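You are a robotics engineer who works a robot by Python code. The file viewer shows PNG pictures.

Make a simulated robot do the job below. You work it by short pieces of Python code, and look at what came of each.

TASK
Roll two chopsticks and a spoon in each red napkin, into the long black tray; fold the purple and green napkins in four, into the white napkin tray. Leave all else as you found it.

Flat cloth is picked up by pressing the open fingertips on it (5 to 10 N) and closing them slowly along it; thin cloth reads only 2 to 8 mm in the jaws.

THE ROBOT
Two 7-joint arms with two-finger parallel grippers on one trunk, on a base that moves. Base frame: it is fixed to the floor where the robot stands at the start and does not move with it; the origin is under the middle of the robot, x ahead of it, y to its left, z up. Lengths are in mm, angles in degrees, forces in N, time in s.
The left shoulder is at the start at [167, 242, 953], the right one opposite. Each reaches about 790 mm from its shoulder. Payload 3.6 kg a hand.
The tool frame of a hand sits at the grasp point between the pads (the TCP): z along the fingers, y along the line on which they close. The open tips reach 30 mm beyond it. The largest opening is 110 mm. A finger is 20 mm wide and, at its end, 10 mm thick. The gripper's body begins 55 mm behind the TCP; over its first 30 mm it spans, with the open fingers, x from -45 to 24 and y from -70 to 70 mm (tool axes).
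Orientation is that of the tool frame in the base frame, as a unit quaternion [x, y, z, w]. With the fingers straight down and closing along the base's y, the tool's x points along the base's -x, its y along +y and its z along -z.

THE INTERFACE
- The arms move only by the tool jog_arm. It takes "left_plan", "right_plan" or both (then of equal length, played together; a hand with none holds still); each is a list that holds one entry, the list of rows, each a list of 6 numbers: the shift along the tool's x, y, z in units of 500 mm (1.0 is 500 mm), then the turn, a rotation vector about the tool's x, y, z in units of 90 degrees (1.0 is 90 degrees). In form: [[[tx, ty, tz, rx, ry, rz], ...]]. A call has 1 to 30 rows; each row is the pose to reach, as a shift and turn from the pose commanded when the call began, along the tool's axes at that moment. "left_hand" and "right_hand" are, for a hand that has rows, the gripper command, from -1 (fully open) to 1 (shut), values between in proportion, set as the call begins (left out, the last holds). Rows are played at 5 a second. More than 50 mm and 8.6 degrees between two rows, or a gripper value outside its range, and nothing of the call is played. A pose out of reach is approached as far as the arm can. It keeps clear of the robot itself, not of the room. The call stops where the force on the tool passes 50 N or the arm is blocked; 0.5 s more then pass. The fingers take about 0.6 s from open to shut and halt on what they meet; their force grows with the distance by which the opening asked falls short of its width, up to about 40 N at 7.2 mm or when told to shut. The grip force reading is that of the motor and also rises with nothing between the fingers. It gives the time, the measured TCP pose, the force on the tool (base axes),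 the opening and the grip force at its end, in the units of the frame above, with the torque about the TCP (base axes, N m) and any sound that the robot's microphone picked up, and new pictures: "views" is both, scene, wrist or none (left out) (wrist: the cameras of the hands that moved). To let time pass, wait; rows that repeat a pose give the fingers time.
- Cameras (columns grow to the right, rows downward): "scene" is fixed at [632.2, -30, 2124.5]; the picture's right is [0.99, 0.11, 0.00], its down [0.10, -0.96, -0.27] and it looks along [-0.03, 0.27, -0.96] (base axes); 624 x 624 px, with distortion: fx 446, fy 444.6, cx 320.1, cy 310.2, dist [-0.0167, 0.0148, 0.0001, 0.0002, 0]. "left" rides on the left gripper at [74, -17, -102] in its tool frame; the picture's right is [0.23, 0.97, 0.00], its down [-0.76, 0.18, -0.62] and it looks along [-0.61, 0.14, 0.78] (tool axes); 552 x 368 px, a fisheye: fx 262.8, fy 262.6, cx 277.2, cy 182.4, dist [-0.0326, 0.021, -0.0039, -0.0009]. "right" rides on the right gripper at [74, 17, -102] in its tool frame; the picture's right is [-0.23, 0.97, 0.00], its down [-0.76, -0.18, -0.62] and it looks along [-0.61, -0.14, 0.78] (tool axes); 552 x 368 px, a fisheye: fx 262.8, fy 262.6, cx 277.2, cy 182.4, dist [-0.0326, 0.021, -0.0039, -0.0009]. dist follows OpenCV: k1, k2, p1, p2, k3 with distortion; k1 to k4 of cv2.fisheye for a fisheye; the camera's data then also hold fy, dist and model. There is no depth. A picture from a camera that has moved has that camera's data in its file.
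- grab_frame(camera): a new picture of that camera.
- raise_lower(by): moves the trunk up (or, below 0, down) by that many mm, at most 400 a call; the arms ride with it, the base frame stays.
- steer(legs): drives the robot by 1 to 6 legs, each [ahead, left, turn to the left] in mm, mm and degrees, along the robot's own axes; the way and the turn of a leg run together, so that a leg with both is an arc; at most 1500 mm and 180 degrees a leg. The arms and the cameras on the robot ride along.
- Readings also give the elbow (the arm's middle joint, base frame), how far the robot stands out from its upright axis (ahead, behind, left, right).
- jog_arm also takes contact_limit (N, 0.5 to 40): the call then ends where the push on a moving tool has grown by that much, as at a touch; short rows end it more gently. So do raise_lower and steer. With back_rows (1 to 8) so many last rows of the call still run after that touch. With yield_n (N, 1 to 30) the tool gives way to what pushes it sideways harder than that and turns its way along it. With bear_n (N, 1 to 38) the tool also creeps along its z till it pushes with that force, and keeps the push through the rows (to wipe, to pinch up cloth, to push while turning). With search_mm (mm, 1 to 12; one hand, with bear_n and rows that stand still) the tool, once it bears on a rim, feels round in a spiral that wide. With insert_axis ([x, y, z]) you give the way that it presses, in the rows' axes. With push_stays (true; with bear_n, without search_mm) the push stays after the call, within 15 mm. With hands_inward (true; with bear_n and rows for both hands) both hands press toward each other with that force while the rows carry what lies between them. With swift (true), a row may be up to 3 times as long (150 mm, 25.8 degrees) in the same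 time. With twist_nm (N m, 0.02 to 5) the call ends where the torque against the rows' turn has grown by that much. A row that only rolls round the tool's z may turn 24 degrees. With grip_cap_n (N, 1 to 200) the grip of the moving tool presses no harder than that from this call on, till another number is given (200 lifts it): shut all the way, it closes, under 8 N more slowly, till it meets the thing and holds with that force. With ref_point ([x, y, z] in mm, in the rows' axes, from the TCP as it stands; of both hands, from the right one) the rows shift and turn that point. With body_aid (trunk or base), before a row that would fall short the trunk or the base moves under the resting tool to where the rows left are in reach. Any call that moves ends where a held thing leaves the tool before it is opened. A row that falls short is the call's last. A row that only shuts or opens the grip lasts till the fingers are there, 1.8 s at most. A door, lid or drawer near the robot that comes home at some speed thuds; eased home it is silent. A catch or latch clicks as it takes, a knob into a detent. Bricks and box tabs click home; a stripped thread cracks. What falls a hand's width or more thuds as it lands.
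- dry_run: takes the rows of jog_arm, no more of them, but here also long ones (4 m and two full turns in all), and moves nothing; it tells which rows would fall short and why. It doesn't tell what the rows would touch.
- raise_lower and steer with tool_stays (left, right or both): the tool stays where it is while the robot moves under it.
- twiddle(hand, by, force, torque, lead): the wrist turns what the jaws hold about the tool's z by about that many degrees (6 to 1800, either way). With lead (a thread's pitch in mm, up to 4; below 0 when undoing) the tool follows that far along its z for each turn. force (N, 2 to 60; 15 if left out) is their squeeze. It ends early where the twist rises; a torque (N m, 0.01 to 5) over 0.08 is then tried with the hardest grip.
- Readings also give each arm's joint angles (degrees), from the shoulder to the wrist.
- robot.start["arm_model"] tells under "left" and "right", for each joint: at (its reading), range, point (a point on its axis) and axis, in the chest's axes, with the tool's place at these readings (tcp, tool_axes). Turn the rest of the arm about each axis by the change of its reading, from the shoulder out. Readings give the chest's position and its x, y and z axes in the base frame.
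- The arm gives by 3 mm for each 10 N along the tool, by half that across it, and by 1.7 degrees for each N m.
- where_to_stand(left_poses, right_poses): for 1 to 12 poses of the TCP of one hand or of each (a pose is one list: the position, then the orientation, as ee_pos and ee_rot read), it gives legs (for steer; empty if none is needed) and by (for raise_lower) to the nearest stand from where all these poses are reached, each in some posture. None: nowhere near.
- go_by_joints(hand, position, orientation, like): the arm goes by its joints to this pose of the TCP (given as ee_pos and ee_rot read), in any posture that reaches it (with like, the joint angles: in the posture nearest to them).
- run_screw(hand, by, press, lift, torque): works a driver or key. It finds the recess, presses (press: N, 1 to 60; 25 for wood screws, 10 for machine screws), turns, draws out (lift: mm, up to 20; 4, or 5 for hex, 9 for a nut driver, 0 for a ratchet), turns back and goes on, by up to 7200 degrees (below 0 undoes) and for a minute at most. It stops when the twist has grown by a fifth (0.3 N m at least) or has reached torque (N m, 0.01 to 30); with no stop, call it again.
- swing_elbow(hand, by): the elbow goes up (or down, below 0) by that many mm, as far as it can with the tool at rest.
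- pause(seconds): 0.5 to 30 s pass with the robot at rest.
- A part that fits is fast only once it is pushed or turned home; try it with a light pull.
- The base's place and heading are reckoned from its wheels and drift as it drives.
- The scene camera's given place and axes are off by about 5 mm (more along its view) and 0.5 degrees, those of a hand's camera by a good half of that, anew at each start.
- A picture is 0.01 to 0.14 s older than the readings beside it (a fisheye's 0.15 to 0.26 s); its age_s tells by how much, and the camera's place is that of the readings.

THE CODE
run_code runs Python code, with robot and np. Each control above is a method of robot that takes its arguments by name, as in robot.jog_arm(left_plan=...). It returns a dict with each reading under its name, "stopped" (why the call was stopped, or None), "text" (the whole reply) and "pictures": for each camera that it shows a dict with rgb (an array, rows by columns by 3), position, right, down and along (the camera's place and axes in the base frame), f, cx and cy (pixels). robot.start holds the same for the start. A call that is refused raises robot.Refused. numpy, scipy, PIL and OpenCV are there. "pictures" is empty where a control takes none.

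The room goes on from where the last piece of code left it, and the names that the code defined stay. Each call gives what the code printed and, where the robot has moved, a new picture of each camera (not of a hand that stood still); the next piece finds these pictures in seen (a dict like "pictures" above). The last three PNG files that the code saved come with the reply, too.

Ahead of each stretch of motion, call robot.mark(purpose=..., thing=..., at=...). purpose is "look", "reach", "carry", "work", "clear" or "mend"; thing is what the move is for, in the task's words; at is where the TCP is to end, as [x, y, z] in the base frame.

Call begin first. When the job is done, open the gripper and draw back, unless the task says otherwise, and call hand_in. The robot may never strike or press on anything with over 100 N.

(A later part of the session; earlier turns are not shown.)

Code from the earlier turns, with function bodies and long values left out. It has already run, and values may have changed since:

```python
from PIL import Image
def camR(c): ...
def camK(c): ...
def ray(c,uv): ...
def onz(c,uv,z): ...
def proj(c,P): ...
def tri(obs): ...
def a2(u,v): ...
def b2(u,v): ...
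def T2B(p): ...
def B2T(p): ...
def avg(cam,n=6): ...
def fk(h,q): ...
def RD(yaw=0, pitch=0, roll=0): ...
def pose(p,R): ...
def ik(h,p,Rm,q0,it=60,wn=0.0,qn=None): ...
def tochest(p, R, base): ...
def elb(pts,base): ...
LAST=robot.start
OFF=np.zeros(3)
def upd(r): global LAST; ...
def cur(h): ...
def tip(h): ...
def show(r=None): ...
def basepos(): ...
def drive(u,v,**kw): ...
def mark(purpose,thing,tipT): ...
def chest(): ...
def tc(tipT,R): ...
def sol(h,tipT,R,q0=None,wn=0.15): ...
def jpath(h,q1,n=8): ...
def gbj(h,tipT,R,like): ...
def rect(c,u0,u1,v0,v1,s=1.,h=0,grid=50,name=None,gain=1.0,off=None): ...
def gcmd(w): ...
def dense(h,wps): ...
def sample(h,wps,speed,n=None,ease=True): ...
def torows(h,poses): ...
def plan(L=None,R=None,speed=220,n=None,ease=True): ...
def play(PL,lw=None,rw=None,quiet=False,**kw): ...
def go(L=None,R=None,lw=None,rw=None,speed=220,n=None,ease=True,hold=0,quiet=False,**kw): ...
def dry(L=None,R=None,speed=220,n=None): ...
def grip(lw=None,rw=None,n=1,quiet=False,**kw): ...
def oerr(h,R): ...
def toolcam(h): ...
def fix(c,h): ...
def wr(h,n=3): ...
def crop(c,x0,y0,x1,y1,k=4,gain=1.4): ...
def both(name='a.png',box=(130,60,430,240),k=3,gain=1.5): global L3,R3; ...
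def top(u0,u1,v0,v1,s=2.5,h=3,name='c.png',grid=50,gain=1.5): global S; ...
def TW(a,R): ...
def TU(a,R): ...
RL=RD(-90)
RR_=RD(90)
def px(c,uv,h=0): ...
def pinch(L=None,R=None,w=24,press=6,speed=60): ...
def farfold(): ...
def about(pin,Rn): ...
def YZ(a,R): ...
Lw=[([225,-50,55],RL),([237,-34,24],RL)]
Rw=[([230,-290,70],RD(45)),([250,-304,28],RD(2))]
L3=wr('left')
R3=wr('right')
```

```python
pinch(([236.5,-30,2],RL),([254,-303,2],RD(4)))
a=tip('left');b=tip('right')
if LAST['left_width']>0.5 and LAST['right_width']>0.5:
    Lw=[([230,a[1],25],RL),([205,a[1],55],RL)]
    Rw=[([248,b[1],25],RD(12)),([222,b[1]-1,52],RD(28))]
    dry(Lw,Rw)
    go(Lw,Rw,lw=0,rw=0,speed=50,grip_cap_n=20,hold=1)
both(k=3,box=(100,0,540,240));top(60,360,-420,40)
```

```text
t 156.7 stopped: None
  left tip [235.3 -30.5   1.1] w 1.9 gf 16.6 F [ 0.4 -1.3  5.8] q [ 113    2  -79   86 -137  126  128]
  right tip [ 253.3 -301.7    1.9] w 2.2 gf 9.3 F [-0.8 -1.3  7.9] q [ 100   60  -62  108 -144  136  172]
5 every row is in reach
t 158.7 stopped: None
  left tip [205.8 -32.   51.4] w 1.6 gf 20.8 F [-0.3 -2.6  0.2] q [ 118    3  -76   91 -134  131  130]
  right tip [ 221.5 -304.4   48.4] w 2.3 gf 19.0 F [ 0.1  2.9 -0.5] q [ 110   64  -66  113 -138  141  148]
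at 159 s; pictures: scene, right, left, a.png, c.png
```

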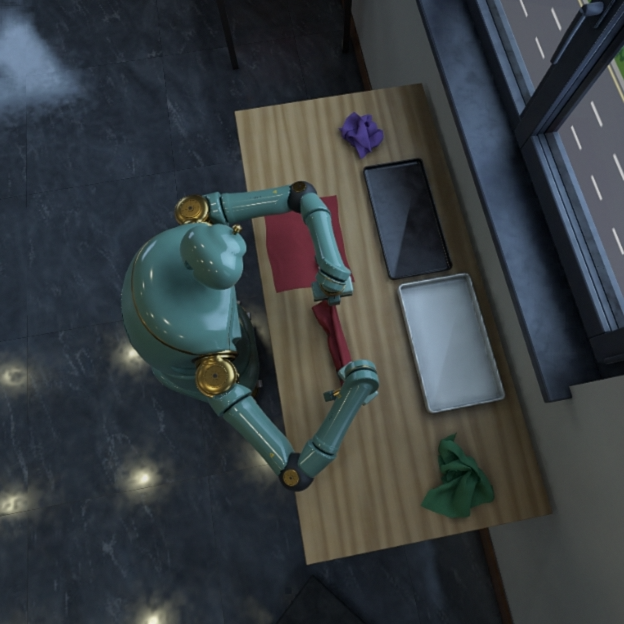

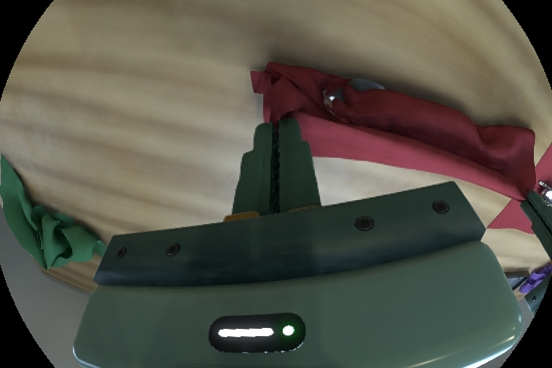

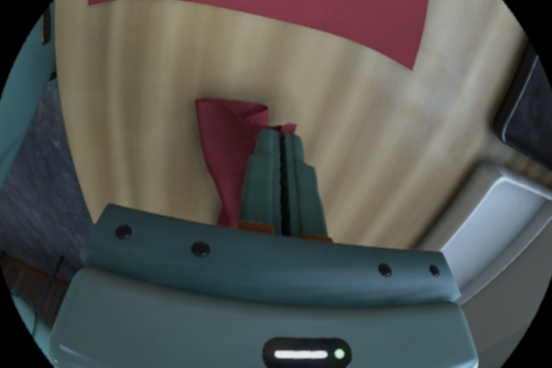

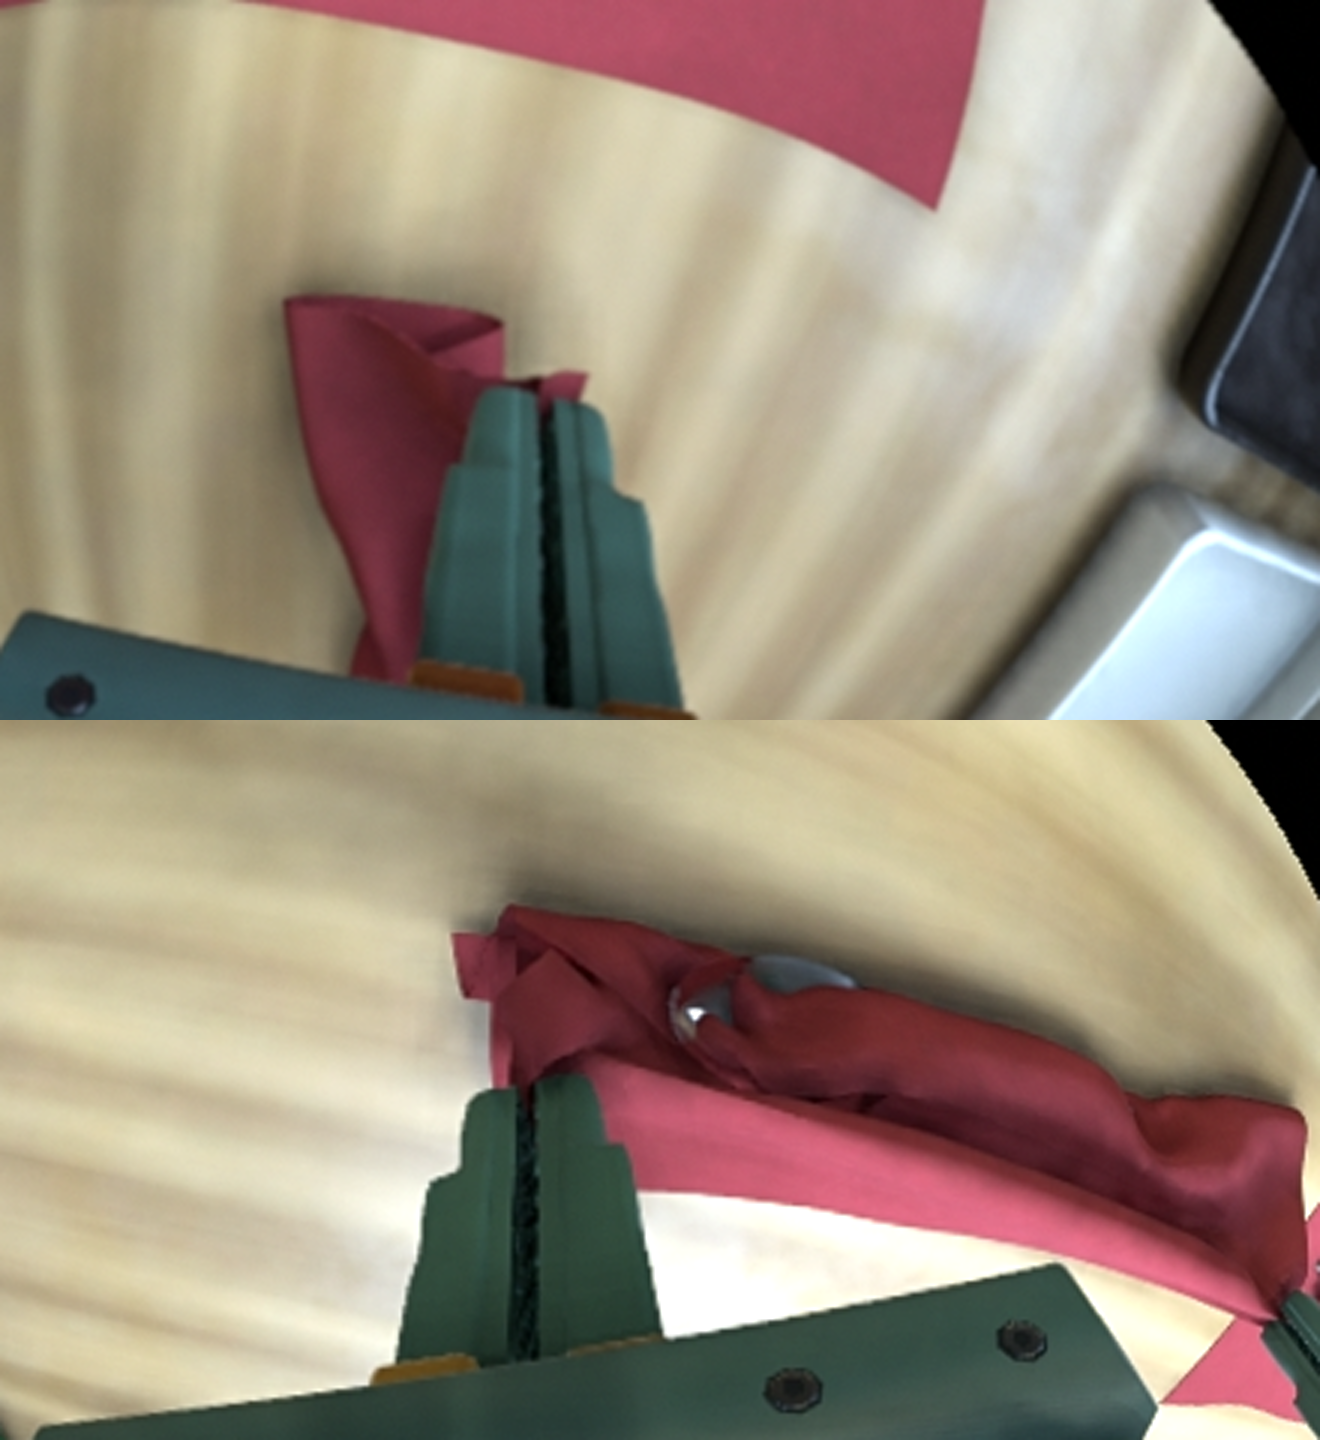

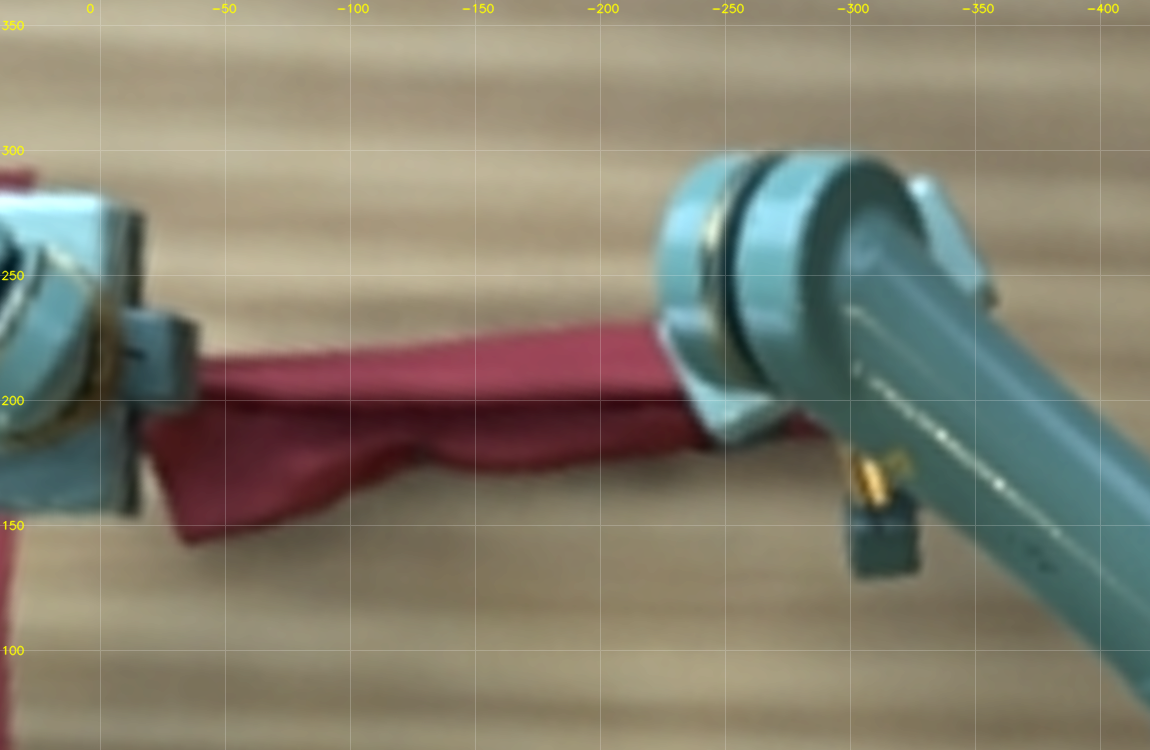

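```python
Lw=[([175,-33,80],TW(4,RL)),([155,-33,98],TW(8,RL))]
Rw=[([190,-303,80],TW(4,RD(38))),([172,-303,98],TW(8,RD(48)))]
dry(Lw,Rw)
go(Lw,Rw,speed=50,hold=3)
both(k=3,box=(100,0,540,240));top(60,360,-420,40)
```

```text
4 every row is in reach
t 161.5 stopped: None
  left tip [154.7 -31.6  98.3] w 1.6 gf 20.8 F [-0.  -1.8 -0.9] q [ 125    2  -72  103 -134  136  140]
  right tip [ 173.8 -301.7   99.3] w 2.3 gf 19.4 F [0.7 2.4 0. ] q [ 117   71  -62  126 -133  142  134]
at 162 s; pictures: scene, right, left, a.png, c.png
```

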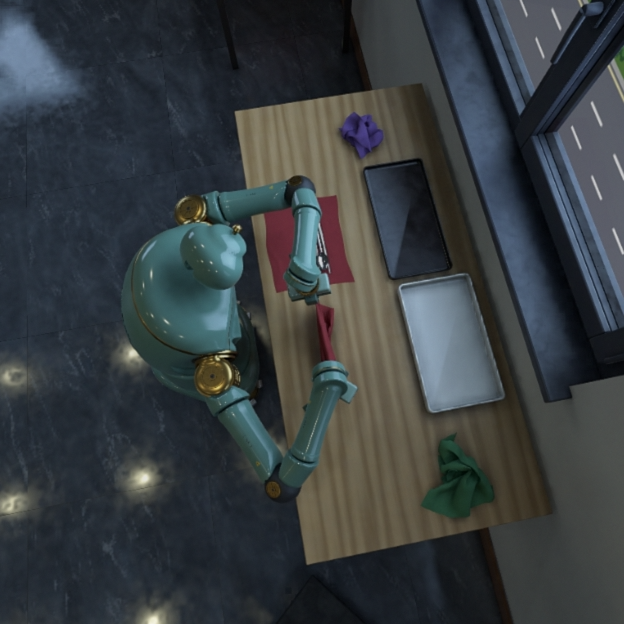

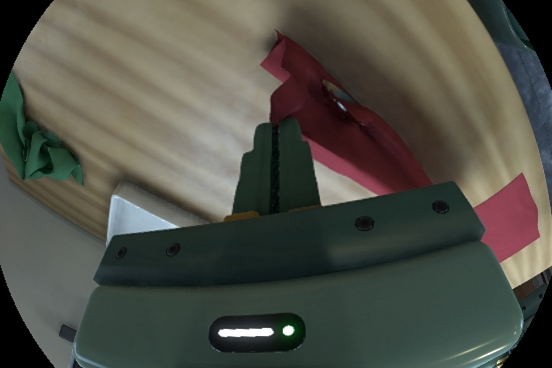

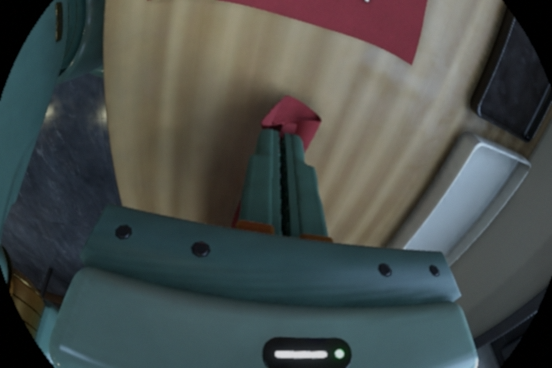

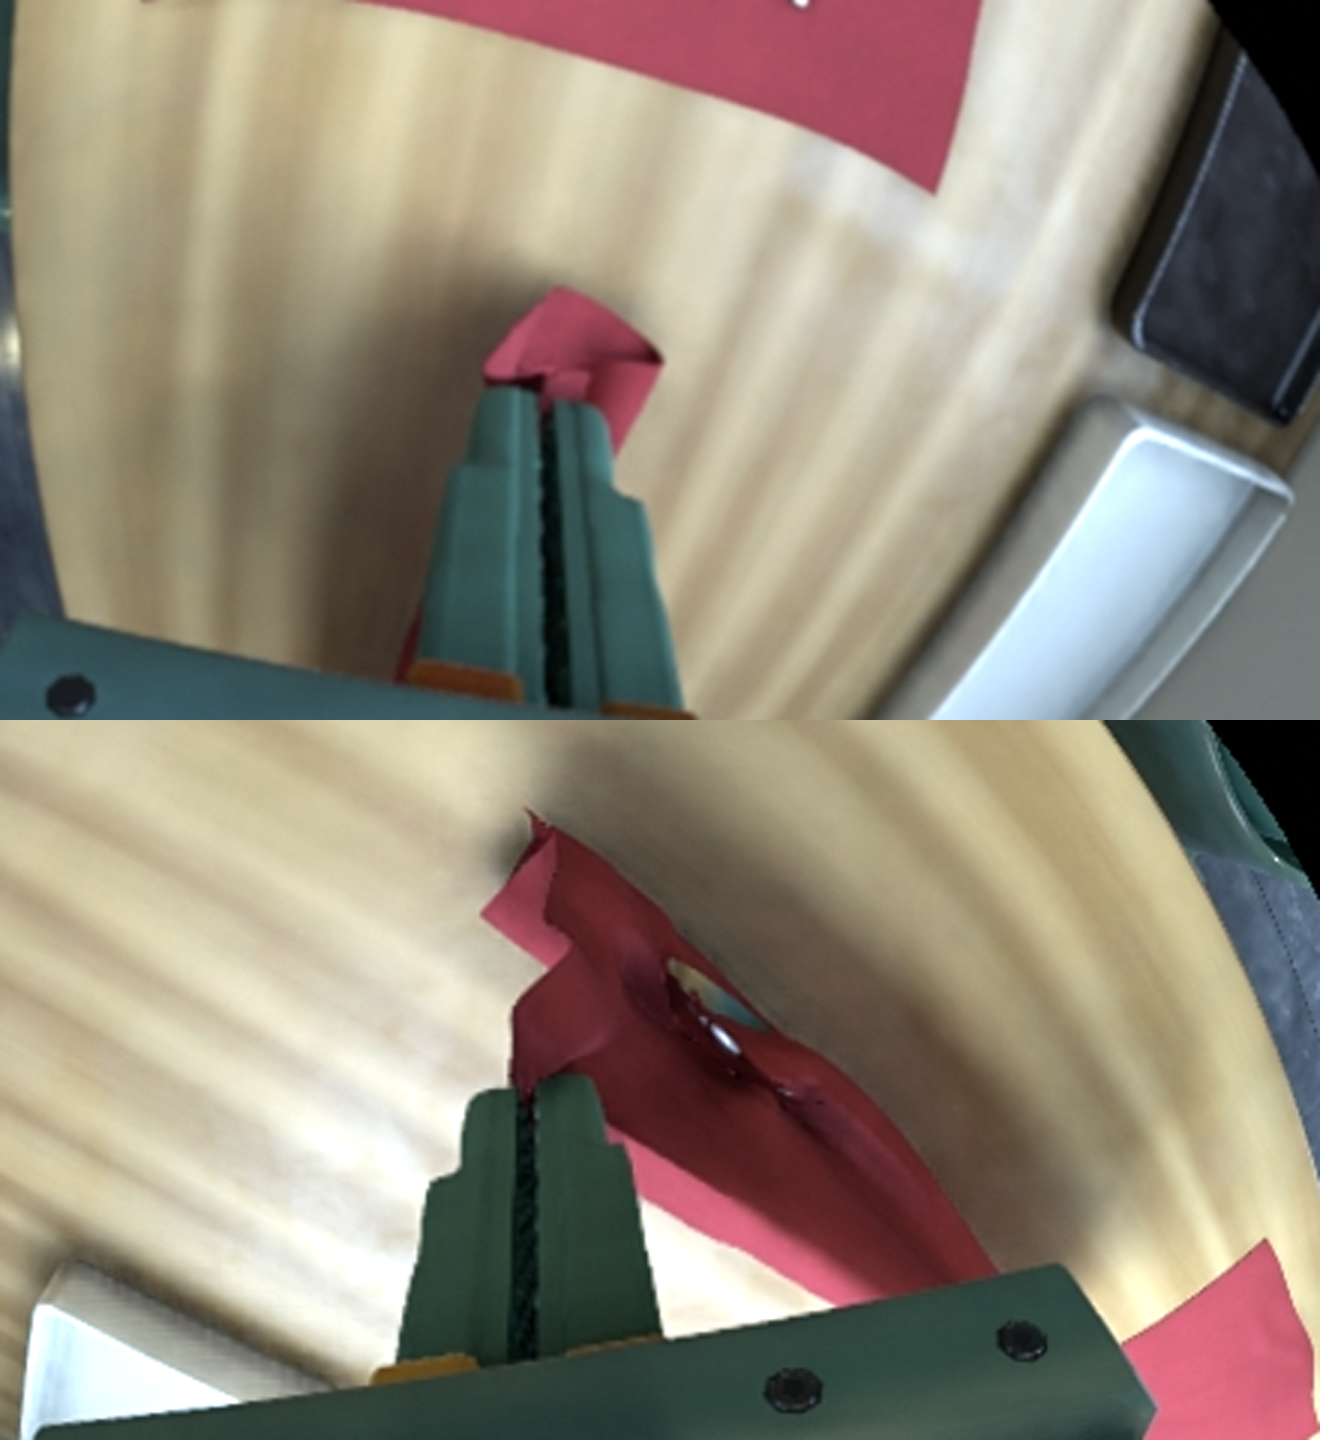

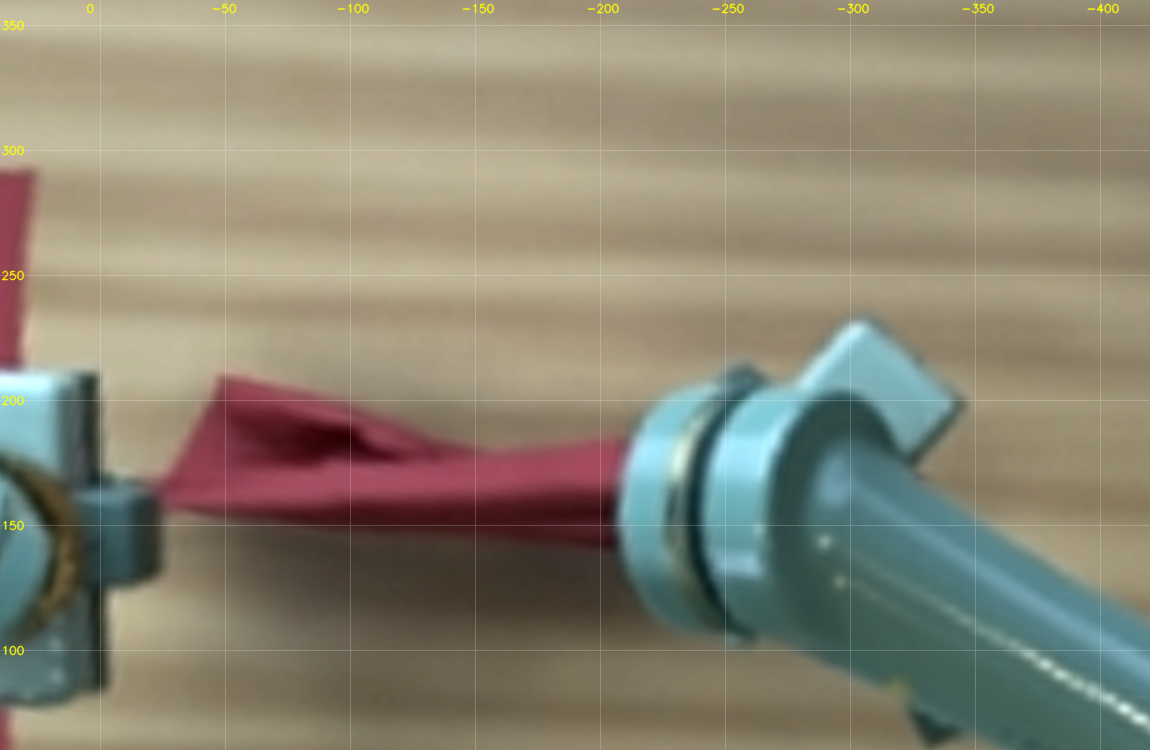

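```python
Lw=[([185,-32,70],TW(4,RL)),([225,-32,30],RL),([236,-31,10],RL)]
Rw=[([200,-302,70],TW(4,RD(42))),([242,-302,30],RD(30)),([254,-302,10],RD(30))]
dry(Lw,Rw)
go(Lw,Rw,speed=80,hold=1)
grip(rw=26,n=2,quiet=True)
go(R=[([254,-300,35],RD(35)),([205,-255,60],RD(92))],speed=120,hold=1)
R3=wr('right',4)
Image.fromarray(crop(R3,160,0,400,240,k=4,gain=1.6)).save('a.png')
rect(R3,140,300,-340,-80,5,h=18,grid=20,gain=1.6,name='b.png')
```

```text
5 every row is in reach
t 163.8 stopped: None
  left tip [236.3 -29.2  10.8] w 1.6 gf 20.6 F [ 0.4 -2.2  0.1] q [ 115    3  -80   86 -135  125  128]
  right tip [ 252.6 -302.3    8.3] w 2.3 gf 18.9 F [0.7 2.9 0.4] q [ 104   61  -66  107 -140  134  147]
t 166.9 stopped: None
  left tip [236.  -28.7  11.3] w 1.6 gf 20.0 F [-0.3 -0.  -0.6] q [ 115    3  -80   86 -135  125  128]
  right tip [ 208.5 -255.7   58.5] w 25.9 gf 0.1 F [ 0.2 -0.9  0.3] q [ 119   59  -74  117 -130  136   98]
at 167 s; pictures: scene, right, left, a.png, b.png
```

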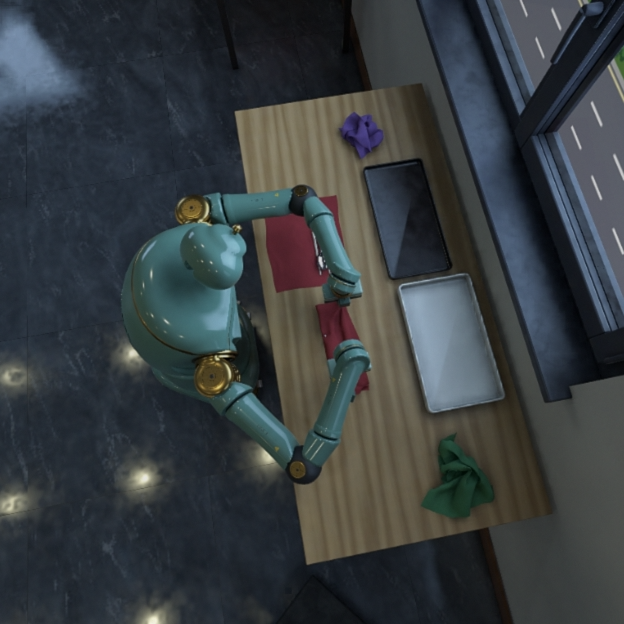

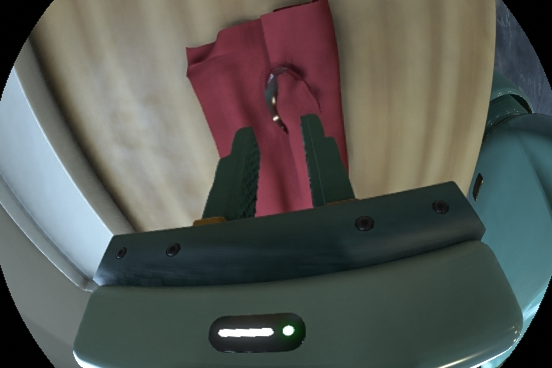

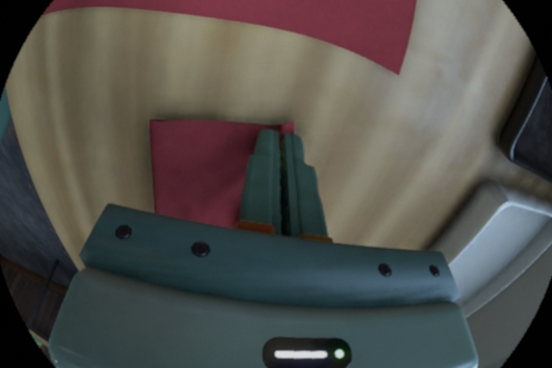

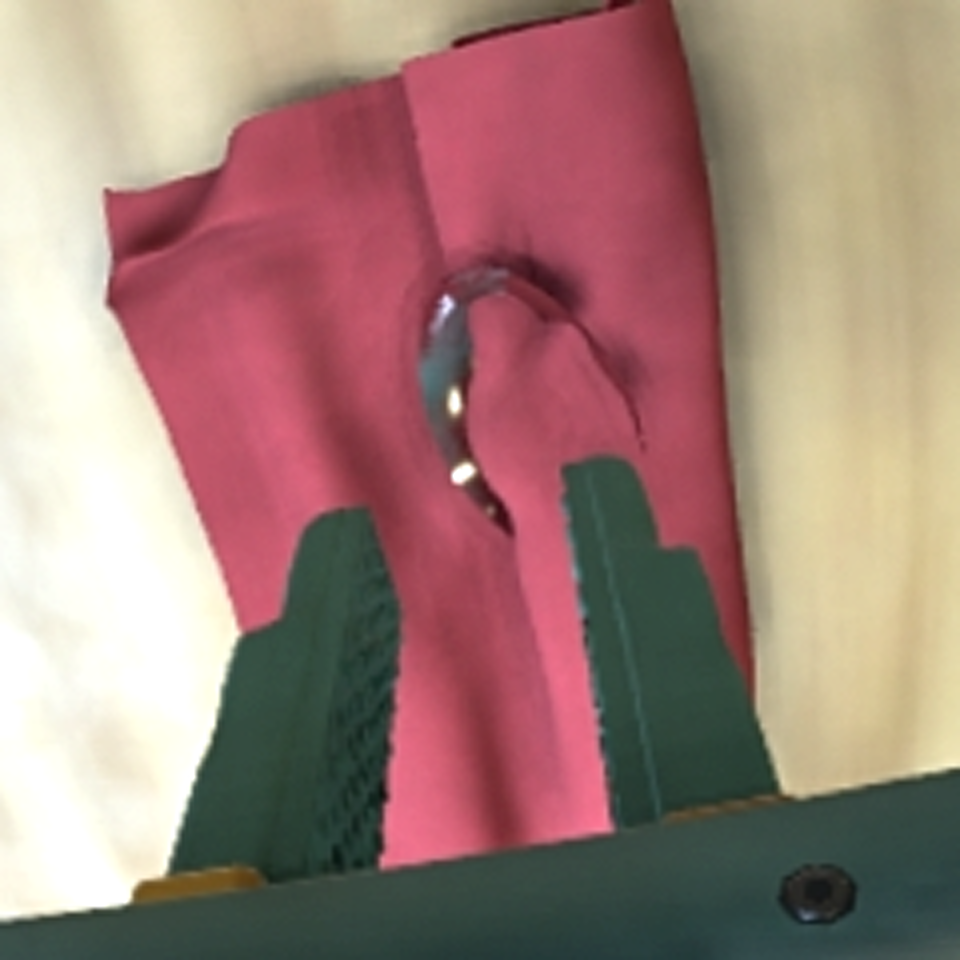

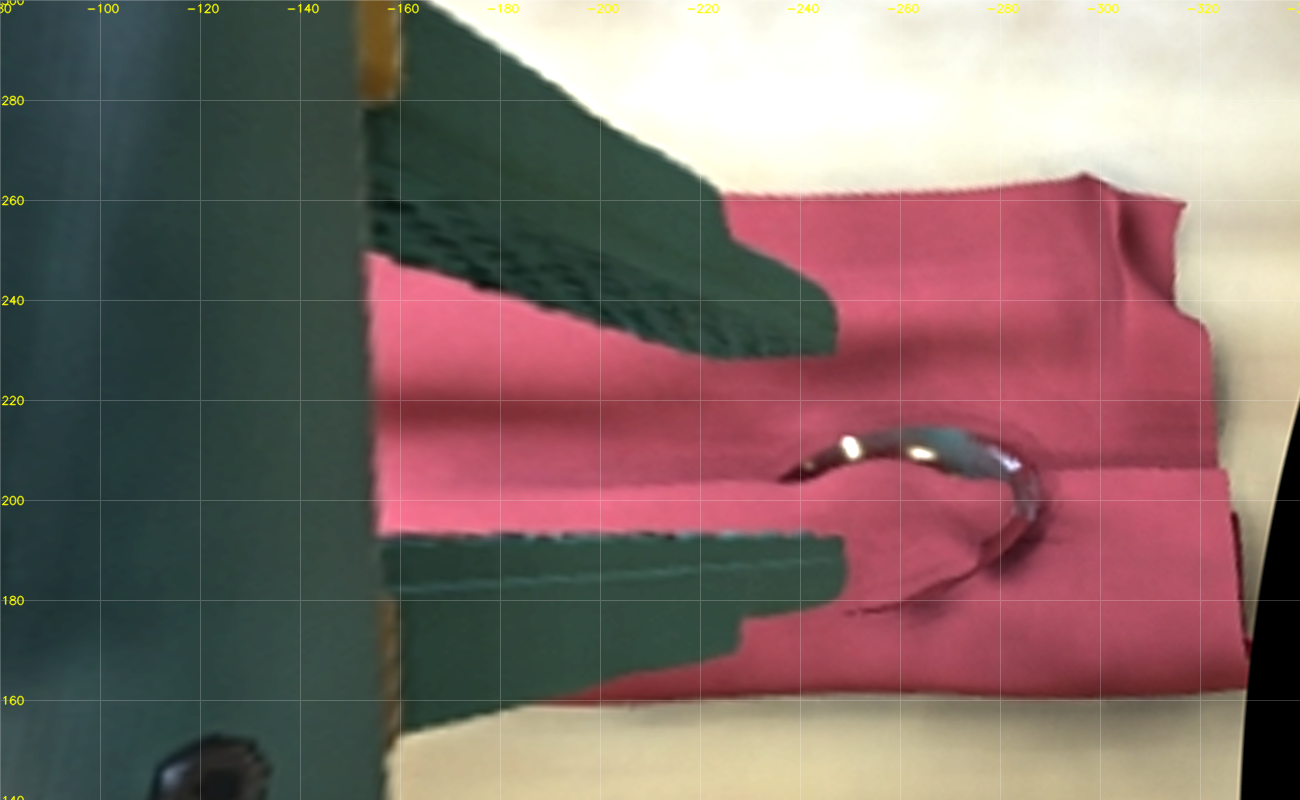

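```python
Ra=R3
mark('mend','spoon',[196,-262,12])
go(R=[([196,-263,30],RD(94))],rw=52,speed=60,hold=1)
R3=wr('right',4)
Image.fromarray(np.hstack([crop(Ra,230,40,350,160,k=6,gain=1.6),crop(R3,220,40,340,160,k=6,gain=1.6)])).save('a.png')
```

```text
t 168.0 stopped: None
  left tip [236.  -28.7  11.3] w 1.6 gf 21.2 F [-0.4  0.  -0.3] q [ 115    3  -80   86 -135  125  128]
  right tip [ 194.1 -262.3   30.6] w 52.1 gf 0.0 F [-0.9 -0.3  0.5] q [ 114   63  -73  122 -129  131   99]
at 168 s; pictures: scene, right, a.png
```

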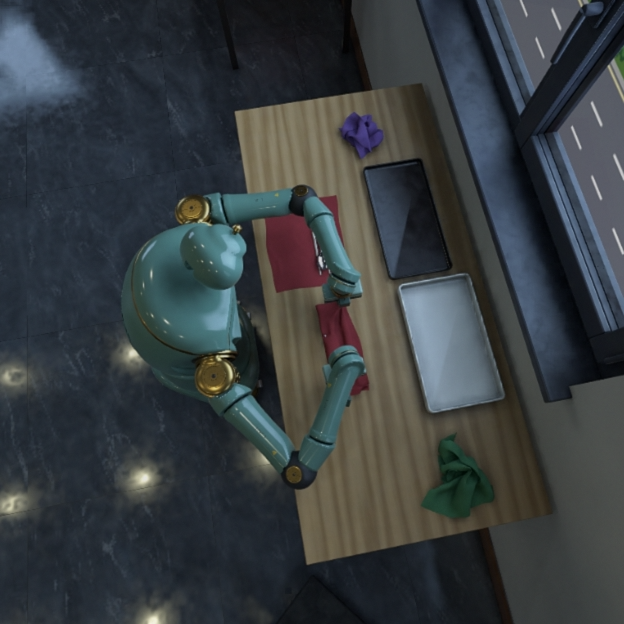

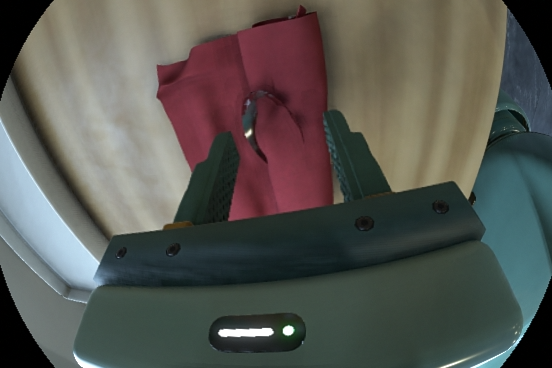

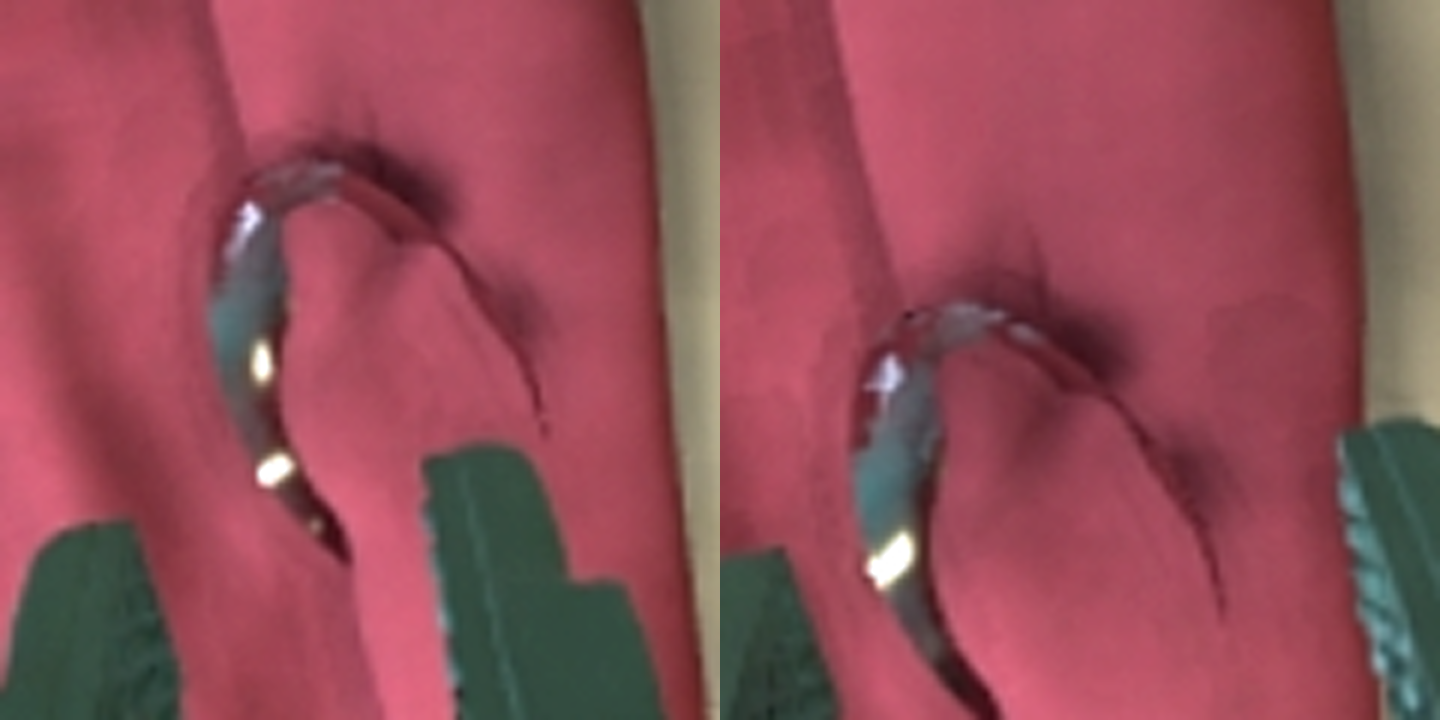

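```python
def cp(x,y,x0,y0,k): return (x0+(x+.5)/k-.5,y0+(y+.5)/k-.5)
def tr(*obs):
    P,e=tri(list(obs)); return B2T(P)+OFF,np.round(e[0],1)
for a,b in [((548,440),(1226-720,625)),((350,567),(1005-720,735)),((410,243),(1075-720,392)),((315,160),(965-720,302))]:
    print(tr((Ra,cp(*a,230,40,6)),(R3,cp(*b,220,40,6))))
```

```text
(array([ 178.2, -252.3,   25.9]), np.float64(0.4))
(array([ 205.1, -230.9,    8.6]), np.float64(1.0))
(array([ 190.1, -274.3,   11.6]), np.float64(0.4))
(array([ 199.1, -287.2,   15.1]), np.float64(0.3))
at 168 s; pictures: none, as the robot has not moved
```

```python
go(R=[([196,-261,9],RD(94))],speed=20,ease=False,contact_limit=4)
grip(rw=0,n=2,grip_cap_n=5)
R3=wr('right',4)
Image.fromarray(crop(R3,160,0,400,240,k=4,gain=1.6)).save('a.png')
```

```text
t 169.9 stopped: None
  left tip [236.  -28.7  11.3] w 1.6 gf 20.7 F [-0.7 -0.1 -0.6] q [ 115    3  -80   86 -135  125  128]
  right tip [ 195.2 -259.9   10.7] w 52.1 gf 0.1 F [-0.3 -0.4  0.5] q [ 110   63  -73  122 -130  128  101]
t 173.4 stopped: None
  left tip [236.  -29.7   9.5] w 1.6 gf 21.2 F [0.3 0.4 0.3] q [ 115    3  -80   86 -135  125  128]
  right tip [ 196.2 -259.7   11.5] w 5.9 gf 13.4 F [1.1 0.3 5.4] q [ 110   63  -73  123 -130  128  101]
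at 173 s; pictures: scene, right, a.png
```

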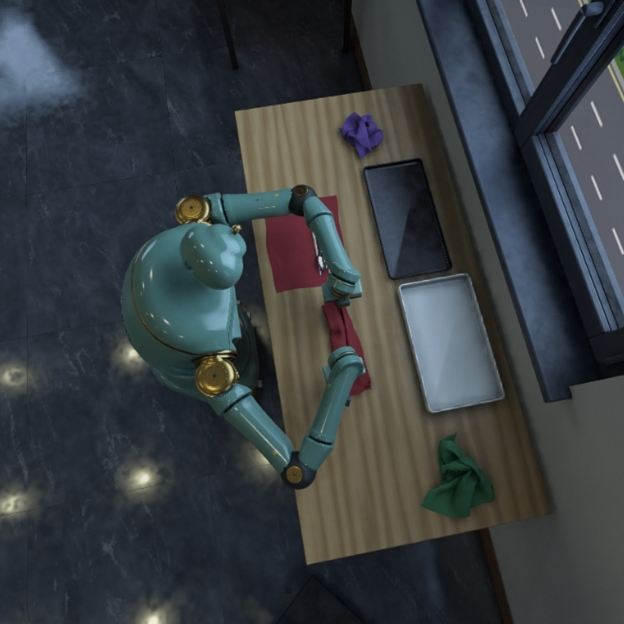

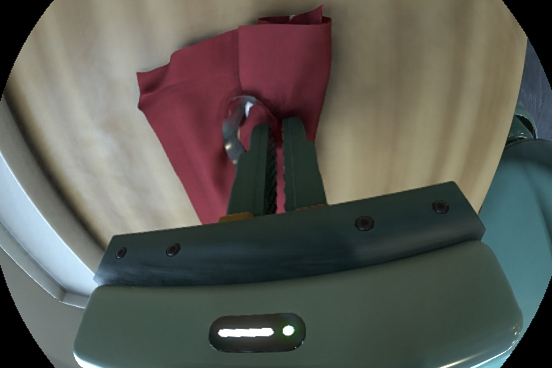

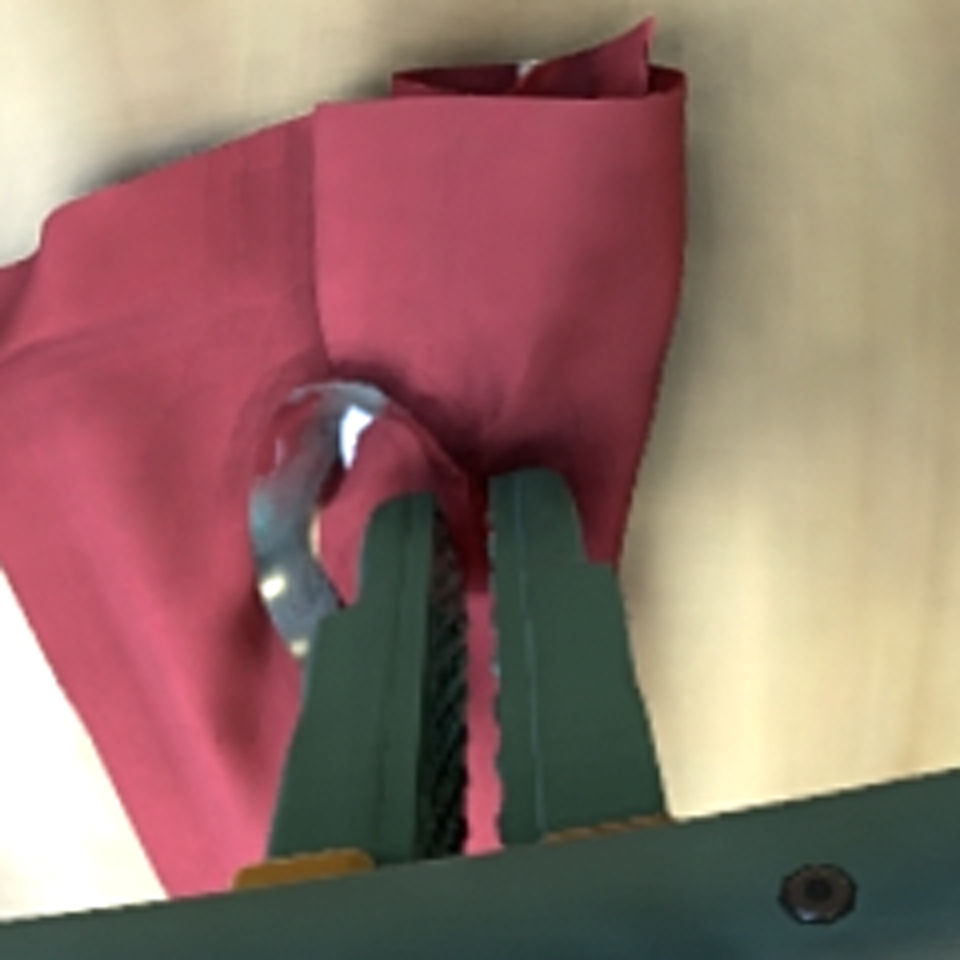

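```python
go(R=[([198,-260,32],RD(94))],rw=16,speed=60,hold=1,quiet=True)
Ra=wr('right',4)
rect(Ra,140,300,-340,-180,5,h=11,grid=20,gain=1.6,name='b.png');show()
```

```text
t 175.9 stopped: None
  left tip [236.1 -29.9   9.6] w 1.6 gf 21.0 F [-0.5  0.1  0.8] q [ 115    3  -80   86 -135  126  128]
  right tip [ 198.9 -259.1   31.7] w 16.3 gf 0.1 F [ 0.  -1.   0.1] q [ 114   62  -73  121 -130  131   99]
at 176 s; pictures: scene, right, b.png
```

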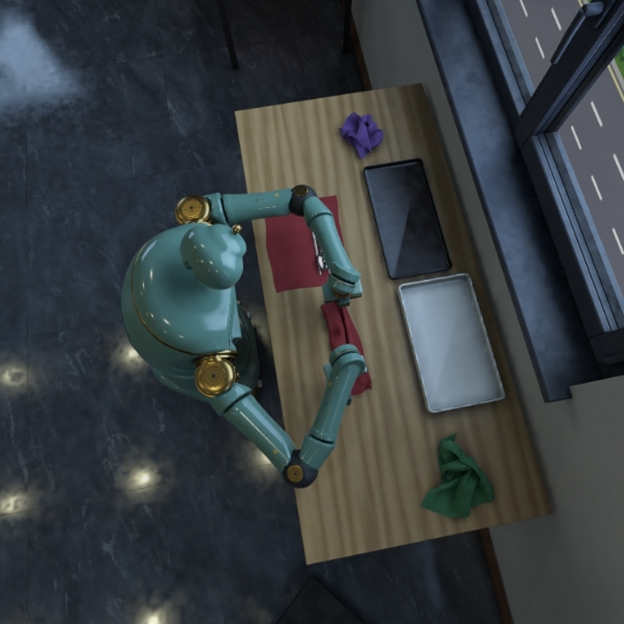

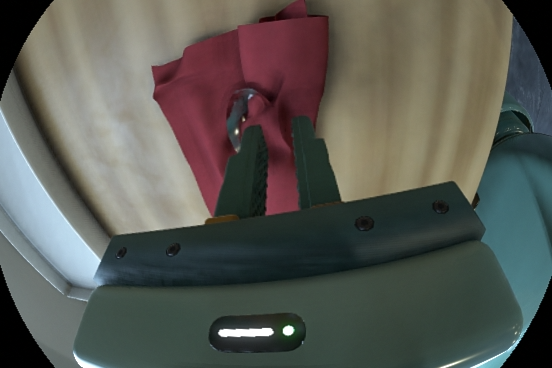

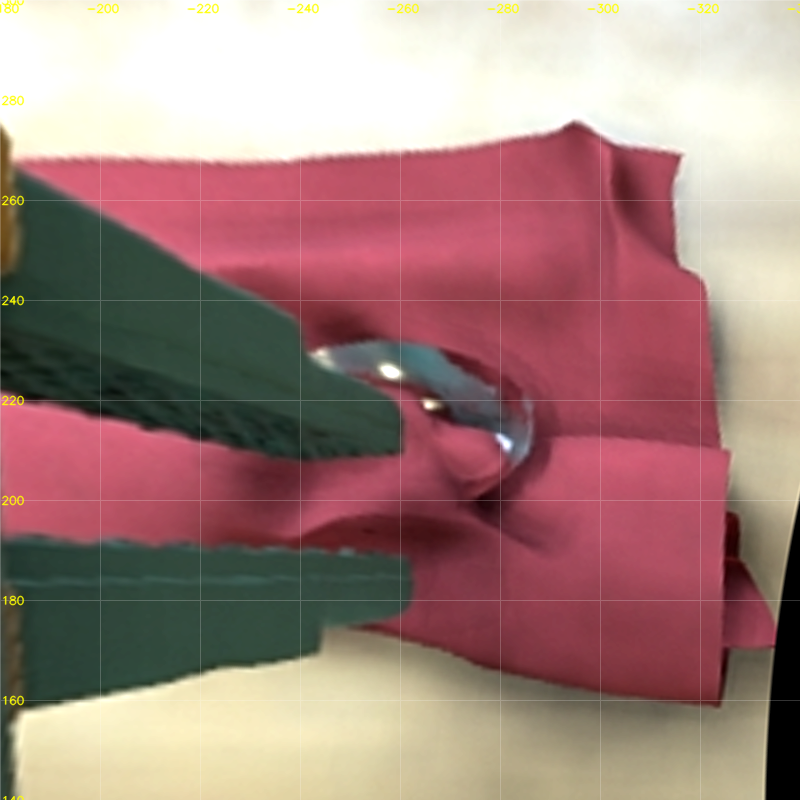

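```python
go(R=[([212,-265,28],RD(94)),([213,-267,16],RD(94))],rw=0,speed=50,quiet=True,grip_cap_n=25)
r=go(R=[([213,-267,0],RD(94))],speed=15,ease=False,contact_limit=2)
p=tip('right')
r=go(R=[(p+[1,-30,0],RD(94))],speed=25,bear_n=2)
both(k=3,box=(100,0,540,240))
```

```text
t 178.3 stopped: stopped in row 4 (right hand): the force on the tool changed by as much as was asked; the commanded pose now lies on the row's line, as far along as the tool got
  left tip [236.1 -29.8   9.5] w 1.6 gf 21.4 F [-0.1 -0.1  0.2] q [ 115    3  -80   86 -135  125  128]
  right tip [ 213.  -268.5   10.4] w 0.0 gf 19.2 F [-0.5 -0.   0.6] q [ 111   62  -74  118 -131  128   98]
t 180.4 stopped: None
  left tip [236.  -30.    9.6] w 1.6 gf 20.7 F [ 0.1 -2.  -0.5] q [ 115    3  -80   86 -135  125  128]
  right tip [ 214.1 -298.8    9.2] w 0.0 gf 19.1 F [-0.2  1.4  1.8] q [ 111   66  -74  117 -131  127   92]
at 180 s; pictures: scene, right, a.png
```

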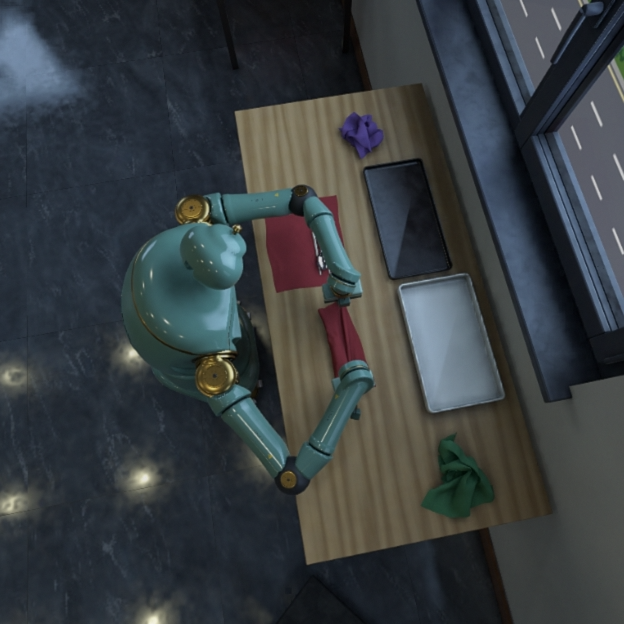

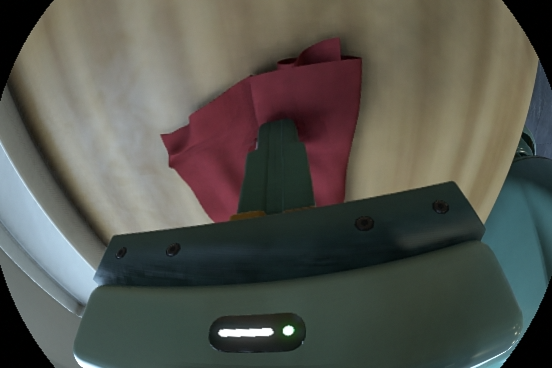

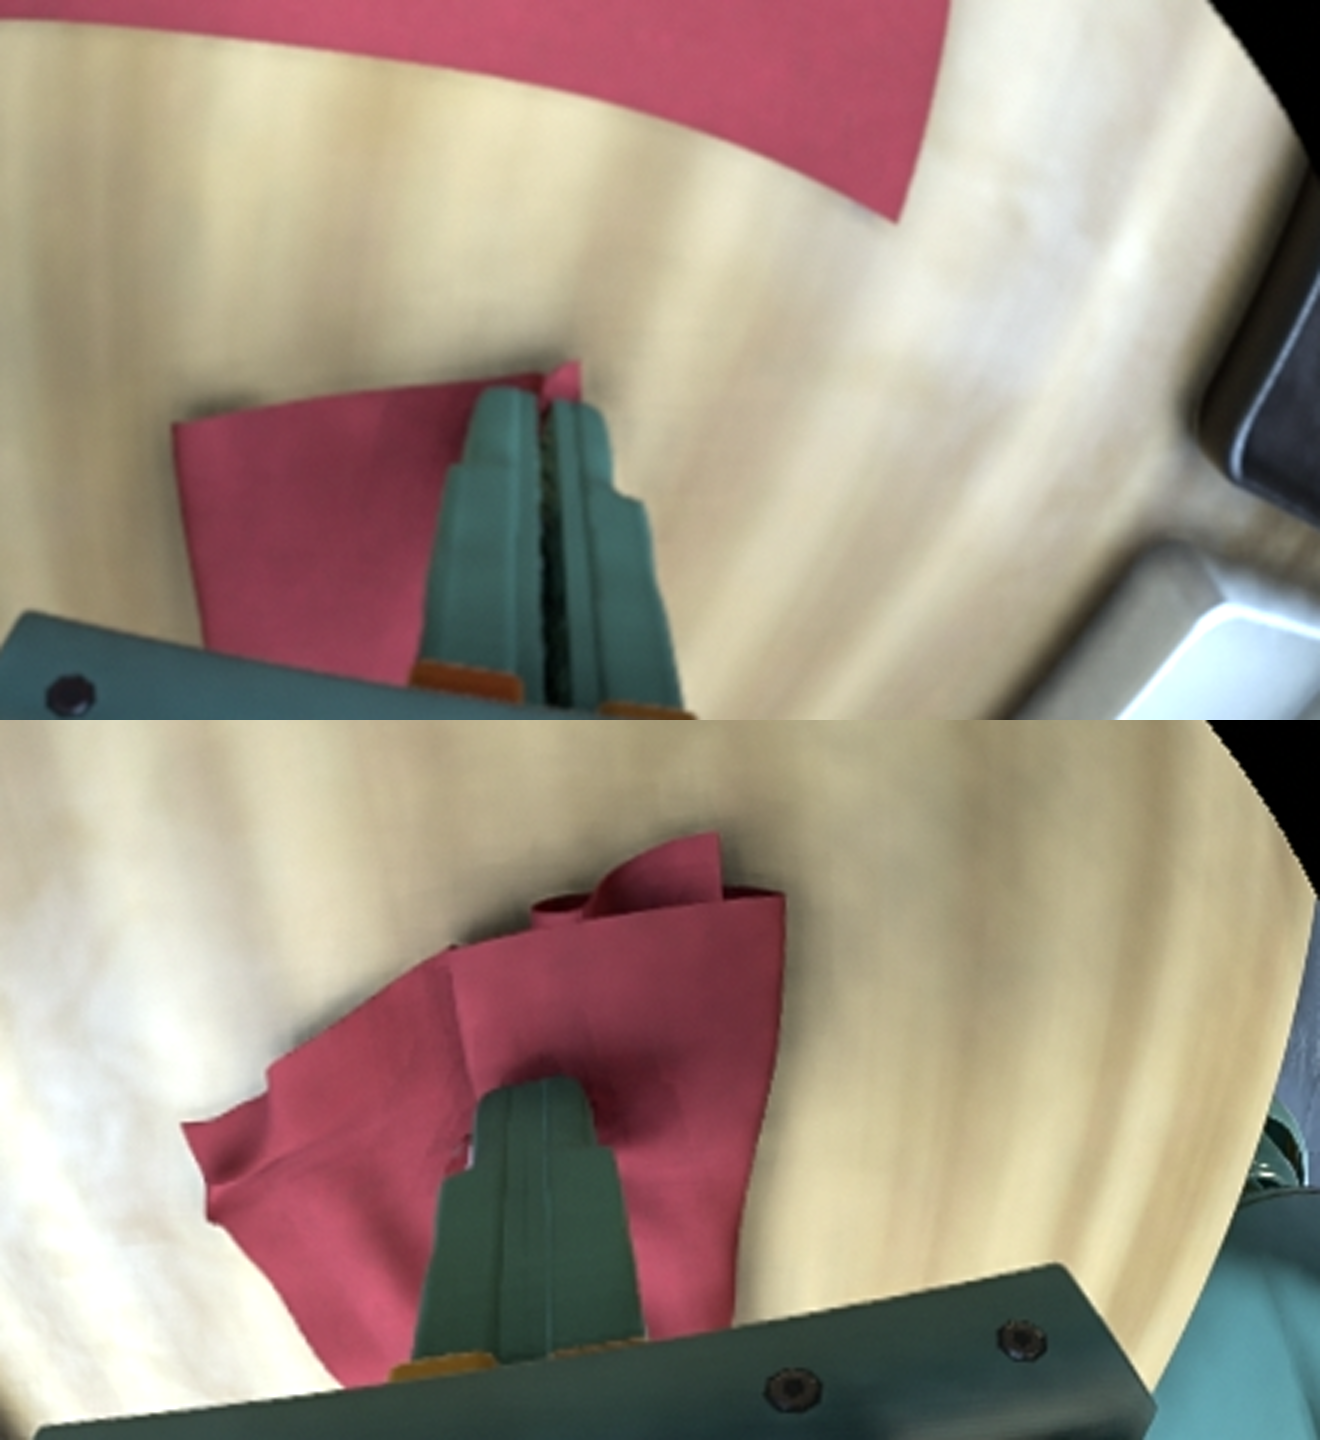

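```python
go(R=[([213,-296,22],RD(94)),([212,-272,42],RD(94))],speed=60,hold=1,quiet=True)
Ra=wr('right',4)
rect(Ra,140,300,-350,-180,5,h=11,grid=20,gain=1.6,name='b.png');show()
```

```text
t 181.9 stopped: None
  left tip [236.3 -29.9   9.5] w 1.6 gf 21.0 F [-0.4  0.1  0.6] q [ 115    3  -80   86 -135  125  128]
  right tip [ 212.1 -271.1   41.1] w 0.0 gf 19.2 F [0.4 0.1 0. ] q [ 116   62  -74  117 -131  133   94]
at 182 s; pictures: scene, right, b.png
```

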